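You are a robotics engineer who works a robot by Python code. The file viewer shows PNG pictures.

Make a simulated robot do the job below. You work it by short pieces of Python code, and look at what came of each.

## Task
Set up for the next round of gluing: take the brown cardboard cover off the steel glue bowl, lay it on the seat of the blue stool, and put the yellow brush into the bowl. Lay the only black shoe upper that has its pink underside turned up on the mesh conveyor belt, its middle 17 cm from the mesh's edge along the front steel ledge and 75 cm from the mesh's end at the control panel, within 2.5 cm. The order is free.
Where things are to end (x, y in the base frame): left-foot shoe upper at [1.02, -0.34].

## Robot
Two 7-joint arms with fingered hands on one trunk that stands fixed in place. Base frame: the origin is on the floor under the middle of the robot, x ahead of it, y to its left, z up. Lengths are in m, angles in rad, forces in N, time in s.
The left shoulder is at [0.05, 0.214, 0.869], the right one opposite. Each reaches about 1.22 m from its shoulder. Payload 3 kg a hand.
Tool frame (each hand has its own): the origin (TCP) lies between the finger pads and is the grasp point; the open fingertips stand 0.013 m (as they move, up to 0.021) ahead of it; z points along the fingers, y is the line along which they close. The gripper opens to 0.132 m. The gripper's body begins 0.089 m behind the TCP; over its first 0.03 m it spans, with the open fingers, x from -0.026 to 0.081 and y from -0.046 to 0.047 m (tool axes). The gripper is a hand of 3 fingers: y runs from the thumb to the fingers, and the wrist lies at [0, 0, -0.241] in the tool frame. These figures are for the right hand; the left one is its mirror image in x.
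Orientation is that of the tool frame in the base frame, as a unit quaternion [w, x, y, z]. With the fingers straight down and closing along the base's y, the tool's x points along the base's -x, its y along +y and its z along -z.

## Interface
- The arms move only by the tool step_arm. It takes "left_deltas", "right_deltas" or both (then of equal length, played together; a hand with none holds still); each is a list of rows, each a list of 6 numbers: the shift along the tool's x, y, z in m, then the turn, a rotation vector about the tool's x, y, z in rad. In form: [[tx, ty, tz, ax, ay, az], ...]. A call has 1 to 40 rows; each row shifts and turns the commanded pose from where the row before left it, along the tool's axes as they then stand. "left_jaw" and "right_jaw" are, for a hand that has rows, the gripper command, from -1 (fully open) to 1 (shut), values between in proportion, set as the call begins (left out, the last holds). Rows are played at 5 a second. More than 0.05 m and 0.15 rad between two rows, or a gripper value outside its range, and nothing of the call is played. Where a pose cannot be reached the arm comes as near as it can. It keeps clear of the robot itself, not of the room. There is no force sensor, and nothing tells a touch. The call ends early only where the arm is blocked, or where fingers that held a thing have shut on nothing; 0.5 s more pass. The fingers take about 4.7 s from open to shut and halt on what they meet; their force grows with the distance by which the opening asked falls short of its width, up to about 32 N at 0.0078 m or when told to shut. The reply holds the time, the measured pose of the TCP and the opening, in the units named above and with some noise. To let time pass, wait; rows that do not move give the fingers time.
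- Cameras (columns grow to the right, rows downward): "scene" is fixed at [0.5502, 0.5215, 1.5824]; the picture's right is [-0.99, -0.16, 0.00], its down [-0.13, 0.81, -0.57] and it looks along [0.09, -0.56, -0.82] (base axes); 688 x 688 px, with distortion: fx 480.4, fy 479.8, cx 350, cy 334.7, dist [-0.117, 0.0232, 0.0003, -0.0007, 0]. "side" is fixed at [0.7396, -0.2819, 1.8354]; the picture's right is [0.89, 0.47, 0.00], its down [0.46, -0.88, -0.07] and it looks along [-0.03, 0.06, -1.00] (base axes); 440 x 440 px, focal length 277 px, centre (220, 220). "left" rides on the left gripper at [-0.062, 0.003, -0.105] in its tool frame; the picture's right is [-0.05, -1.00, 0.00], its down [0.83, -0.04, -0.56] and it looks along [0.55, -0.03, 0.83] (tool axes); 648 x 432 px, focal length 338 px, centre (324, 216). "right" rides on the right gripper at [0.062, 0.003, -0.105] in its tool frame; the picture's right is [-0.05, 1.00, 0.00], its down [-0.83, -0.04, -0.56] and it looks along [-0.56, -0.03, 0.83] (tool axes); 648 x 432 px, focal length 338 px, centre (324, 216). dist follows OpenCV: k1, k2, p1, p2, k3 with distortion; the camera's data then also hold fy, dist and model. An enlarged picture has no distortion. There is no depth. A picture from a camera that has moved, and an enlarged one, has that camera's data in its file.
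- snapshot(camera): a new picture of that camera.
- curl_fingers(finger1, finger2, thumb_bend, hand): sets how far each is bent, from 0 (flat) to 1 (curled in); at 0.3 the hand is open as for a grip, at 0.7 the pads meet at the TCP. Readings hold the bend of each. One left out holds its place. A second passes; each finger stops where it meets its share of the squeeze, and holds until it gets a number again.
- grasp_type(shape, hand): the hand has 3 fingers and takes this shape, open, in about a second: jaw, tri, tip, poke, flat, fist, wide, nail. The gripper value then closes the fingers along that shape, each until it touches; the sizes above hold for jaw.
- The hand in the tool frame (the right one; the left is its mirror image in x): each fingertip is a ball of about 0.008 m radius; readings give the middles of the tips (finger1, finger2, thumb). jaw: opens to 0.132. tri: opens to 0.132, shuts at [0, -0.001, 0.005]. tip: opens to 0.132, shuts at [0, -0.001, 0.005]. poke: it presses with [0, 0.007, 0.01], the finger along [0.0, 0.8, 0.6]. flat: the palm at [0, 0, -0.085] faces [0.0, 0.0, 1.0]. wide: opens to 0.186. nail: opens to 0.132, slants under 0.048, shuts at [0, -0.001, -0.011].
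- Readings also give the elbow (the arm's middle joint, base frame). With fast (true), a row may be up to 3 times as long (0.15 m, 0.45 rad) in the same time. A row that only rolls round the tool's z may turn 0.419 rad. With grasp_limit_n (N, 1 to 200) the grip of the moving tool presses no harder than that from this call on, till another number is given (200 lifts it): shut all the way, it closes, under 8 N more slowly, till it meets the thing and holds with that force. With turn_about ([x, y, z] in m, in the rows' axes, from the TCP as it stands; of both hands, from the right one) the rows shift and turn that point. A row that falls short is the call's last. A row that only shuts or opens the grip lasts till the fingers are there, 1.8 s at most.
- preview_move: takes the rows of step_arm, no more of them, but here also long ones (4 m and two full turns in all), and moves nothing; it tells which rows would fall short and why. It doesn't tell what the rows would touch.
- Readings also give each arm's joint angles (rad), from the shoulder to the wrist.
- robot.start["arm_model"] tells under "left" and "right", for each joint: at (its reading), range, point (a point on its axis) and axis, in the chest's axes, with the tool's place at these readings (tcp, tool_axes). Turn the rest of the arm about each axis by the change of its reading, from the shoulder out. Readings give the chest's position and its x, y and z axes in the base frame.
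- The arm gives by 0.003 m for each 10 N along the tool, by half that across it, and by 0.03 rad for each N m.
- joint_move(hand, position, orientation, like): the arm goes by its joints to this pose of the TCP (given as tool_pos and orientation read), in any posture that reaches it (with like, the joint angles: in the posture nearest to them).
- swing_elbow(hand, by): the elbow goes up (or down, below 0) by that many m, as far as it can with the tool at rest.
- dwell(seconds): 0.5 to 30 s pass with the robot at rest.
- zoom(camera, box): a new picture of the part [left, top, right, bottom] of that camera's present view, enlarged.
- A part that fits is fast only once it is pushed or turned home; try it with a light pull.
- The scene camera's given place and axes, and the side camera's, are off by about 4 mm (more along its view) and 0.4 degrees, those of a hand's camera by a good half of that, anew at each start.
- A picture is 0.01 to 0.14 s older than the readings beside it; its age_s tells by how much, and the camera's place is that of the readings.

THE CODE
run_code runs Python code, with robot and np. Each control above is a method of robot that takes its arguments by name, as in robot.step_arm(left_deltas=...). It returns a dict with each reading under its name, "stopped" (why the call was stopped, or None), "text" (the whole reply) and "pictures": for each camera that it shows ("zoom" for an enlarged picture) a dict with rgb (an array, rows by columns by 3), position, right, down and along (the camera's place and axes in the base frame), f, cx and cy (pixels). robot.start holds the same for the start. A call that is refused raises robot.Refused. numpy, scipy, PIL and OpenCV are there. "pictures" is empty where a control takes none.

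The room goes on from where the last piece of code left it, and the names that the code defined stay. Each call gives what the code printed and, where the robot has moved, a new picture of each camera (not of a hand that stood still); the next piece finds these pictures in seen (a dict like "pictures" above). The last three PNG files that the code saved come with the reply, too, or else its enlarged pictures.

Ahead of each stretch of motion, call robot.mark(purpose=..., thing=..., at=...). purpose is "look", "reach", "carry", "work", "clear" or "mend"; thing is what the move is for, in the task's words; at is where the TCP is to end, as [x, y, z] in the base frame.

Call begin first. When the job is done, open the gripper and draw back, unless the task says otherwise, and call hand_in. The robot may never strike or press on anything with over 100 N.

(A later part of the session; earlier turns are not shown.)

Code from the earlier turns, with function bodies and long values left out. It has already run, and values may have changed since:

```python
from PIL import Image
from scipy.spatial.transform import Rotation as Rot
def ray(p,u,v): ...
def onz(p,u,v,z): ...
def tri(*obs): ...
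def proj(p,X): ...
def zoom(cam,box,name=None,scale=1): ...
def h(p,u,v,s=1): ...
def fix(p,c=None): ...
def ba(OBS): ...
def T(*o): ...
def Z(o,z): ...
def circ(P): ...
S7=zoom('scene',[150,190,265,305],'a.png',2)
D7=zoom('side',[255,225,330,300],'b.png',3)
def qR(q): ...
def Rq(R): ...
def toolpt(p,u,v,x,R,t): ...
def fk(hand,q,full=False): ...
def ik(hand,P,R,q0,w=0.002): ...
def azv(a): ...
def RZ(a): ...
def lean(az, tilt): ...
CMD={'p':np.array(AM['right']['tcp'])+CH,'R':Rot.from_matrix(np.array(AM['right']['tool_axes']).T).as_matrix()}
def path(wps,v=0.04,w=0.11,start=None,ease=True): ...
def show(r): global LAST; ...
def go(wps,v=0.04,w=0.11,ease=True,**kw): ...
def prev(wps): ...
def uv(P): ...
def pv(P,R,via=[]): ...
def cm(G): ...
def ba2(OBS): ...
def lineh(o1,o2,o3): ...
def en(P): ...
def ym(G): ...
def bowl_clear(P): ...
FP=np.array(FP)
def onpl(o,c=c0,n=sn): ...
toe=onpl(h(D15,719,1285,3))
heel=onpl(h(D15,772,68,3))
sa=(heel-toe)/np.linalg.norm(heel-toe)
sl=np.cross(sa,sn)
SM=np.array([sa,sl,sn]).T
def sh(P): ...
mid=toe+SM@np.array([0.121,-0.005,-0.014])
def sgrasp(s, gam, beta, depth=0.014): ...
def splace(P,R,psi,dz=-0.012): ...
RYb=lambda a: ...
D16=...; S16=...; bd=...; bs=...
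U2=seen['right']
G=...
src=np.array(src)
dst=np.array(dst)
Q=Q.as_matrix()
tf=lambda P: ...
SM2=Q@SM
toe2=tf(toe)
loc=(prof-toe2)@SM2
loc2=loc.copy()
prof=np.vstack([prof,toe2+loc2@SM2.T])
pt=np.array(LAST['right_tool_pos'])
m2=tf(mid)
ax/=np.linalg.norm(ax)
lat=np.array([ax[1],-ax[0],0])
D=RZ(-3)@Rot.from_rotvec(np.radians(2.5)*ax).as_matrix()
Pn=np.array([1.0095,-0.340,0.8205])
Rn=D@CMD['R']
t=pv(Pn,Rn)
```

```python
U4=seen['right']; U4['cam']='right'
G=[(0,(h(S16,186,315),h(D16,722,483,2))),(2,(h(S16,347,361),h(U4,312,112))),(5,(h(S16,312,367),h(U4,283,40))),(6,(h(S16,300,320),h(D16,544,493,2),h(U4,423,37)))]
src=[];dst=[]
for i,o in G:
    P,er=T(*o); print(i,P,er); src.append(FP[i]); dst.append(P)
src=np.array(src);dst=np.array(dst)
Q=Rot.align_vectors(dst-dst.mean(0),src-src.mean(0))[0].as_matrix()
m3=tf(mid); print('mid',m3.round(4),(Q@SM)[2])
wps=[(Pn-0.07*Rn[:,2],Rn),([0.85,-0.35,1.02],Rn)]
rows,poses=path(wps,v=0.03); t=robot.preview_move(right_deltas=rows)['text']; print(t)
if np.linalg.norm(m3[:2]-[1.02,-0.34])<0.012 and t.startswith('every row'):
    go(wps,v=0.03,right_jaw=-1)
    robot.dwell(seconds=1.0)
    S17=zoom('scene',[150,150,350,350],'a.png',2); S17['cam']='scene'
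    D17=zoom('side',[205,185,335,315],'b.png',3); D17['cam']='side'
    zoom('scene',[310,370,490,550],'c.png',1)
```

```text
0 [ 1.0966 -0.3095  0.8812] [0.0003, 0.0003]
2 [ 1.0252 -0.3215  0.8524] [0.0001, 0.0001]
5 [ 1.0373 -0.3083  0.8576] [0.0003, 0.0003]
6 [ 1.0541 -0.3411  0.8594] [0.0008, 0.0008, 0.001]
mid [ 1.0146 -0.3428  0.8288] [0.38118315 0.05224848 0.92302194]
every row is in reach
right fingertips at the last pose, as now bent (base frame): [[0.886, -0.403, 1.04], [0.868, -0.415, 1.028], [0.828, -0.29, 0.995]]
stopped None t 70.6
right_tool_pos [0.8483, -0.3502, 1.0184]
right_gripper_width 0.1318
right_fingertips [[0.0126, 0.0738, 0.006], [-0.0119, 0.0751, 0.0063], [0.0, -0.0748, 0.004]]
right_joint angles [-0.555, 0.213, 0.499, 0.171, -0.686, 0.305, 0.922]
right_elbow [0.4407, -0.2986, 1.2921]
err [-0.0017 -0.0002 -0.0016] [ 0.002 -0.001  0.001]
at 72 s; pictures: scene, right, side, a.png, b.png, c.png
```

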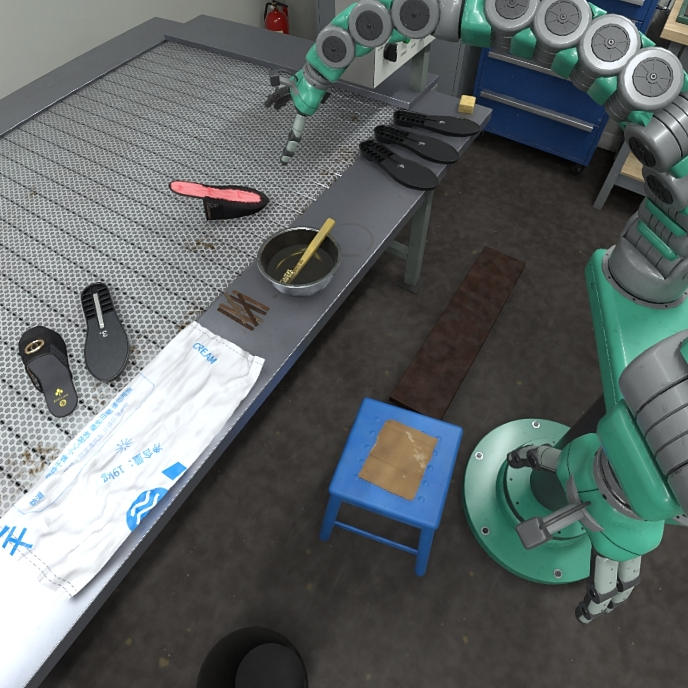

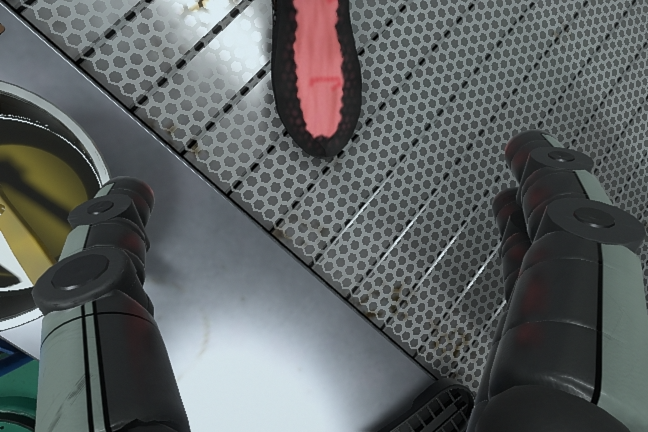

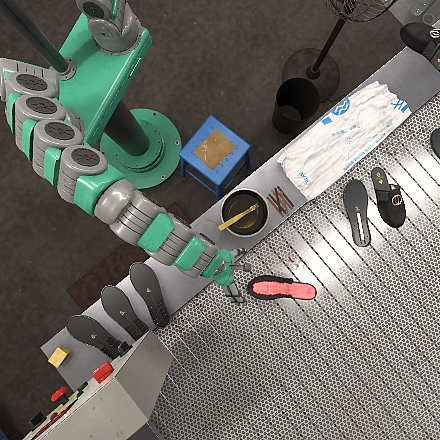

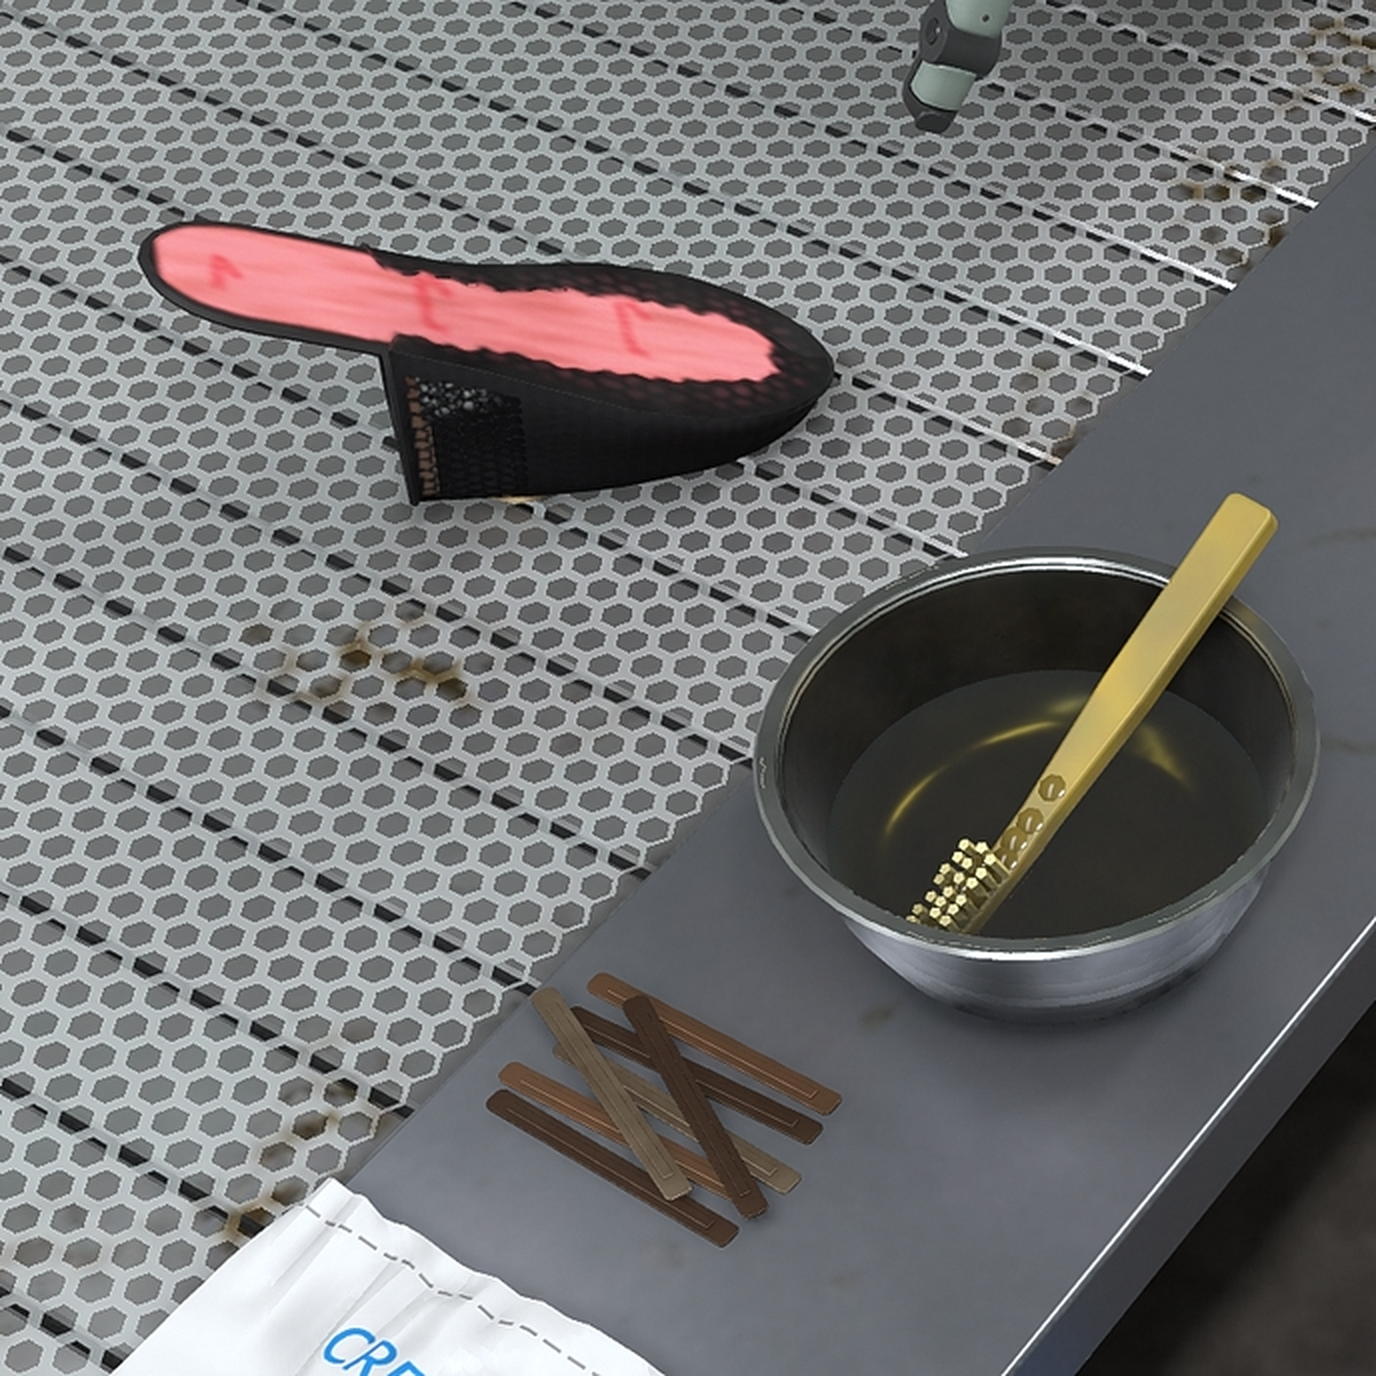

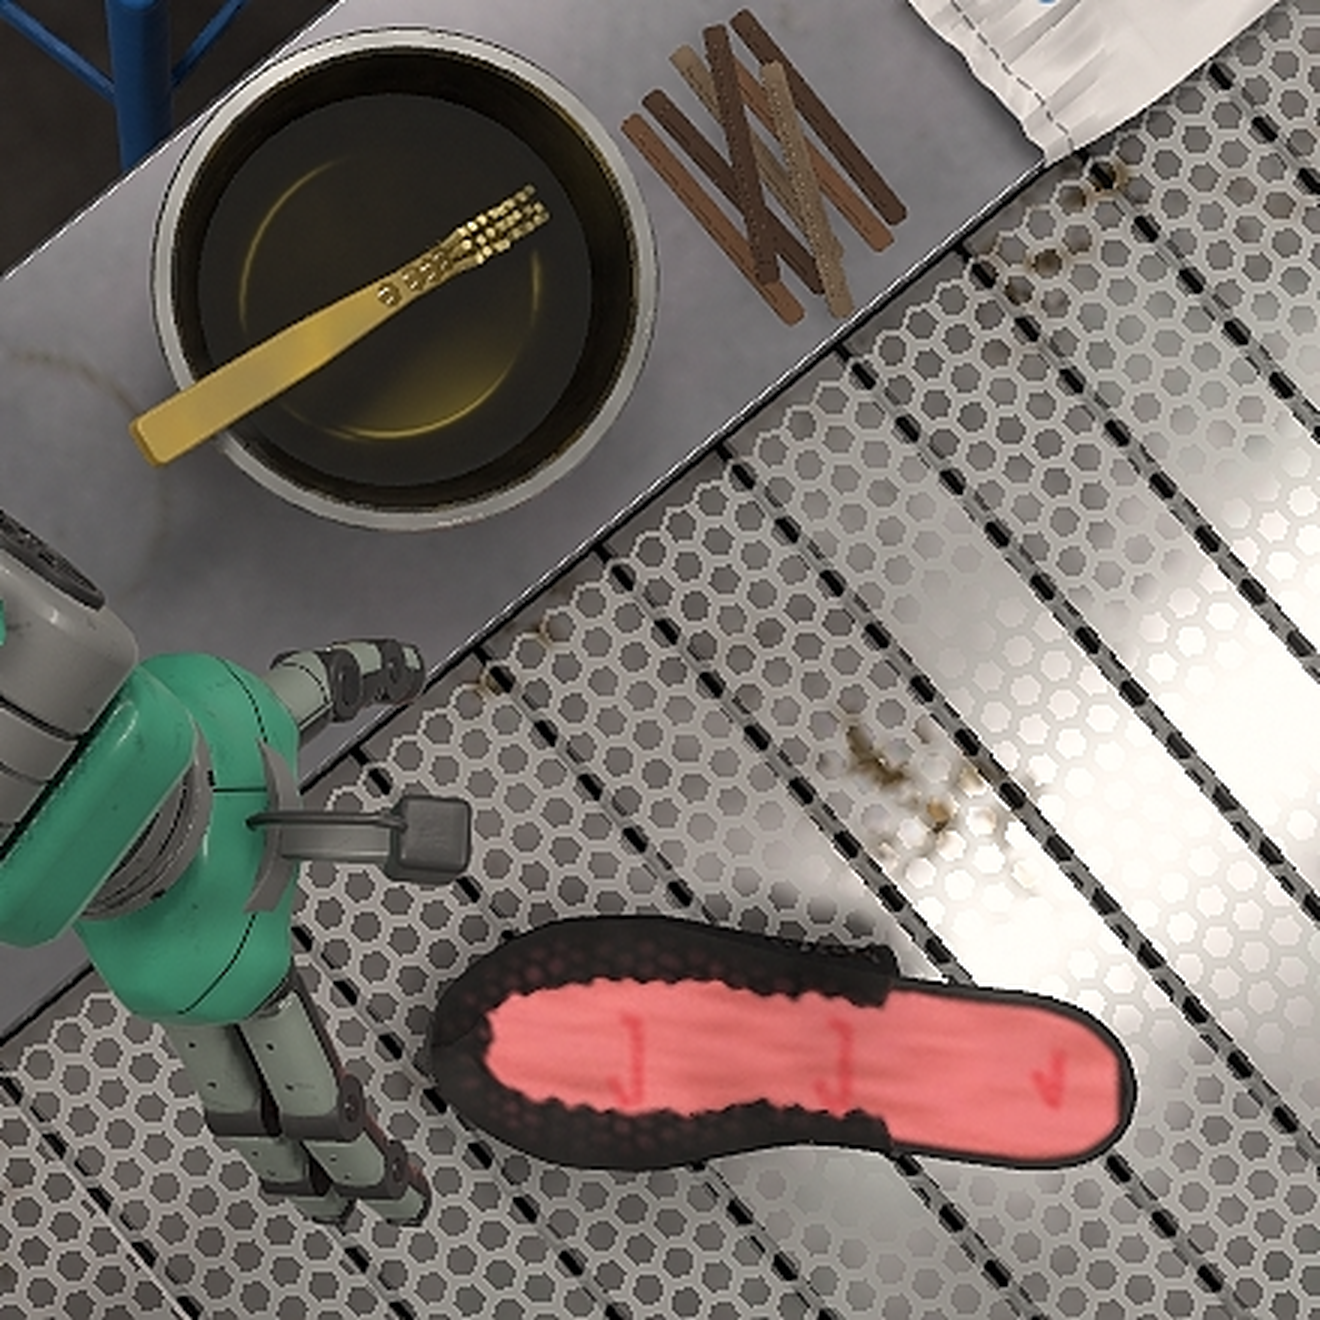

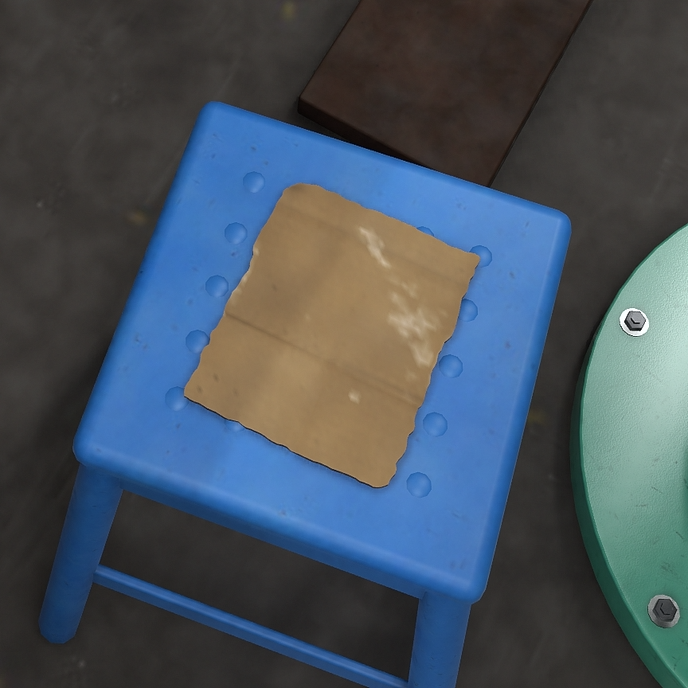

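```python
hl=T(h(S17,140,256,2),h(D17,1135,1090,3)); to=T(h(S17,832,362,2),h(D17,432,1043,3)); print(hl,to)
m=(hl[0]+to[0])/2
e0=Z(h(D17,0,1040,3),0.781); e1=Z(h(D17,1040,165,3),0.781); d=(e1-e0)/np.linalg.norm(e1-e0)
print(m,np.linalg.norm(m[:2]-[1.02,-0.34]),(m-e0)@[d[1],-d[0],0],(m3-e0)@[d[1],-d[0],0])
for s,nz in [(0.124,0),(0.124,-0.032),(0.105,-0.015)]: print(np.linalg.norm(tf(toe+SM@[s,-0.005,nz])[:2]-[1.02,-0.34]))
```

```text
(array([ 1.1124, -0.2915,  0.8939]), [0.0004, 0.0004]) (array([ 0.9164, -0.3978,  0.7876]), [0.0007, 0.0007])
[ 1.0144  -0.34465  0.84075] 0.007278907885115763 0.17154518165088334 0.17100558805028265
0.008673275164830404
0.003659238324616274
0.020478094290581707
at 72 s; pictures: none, as the robot has not moved
```

Request:
hand_in()

```text
Handed in.
```

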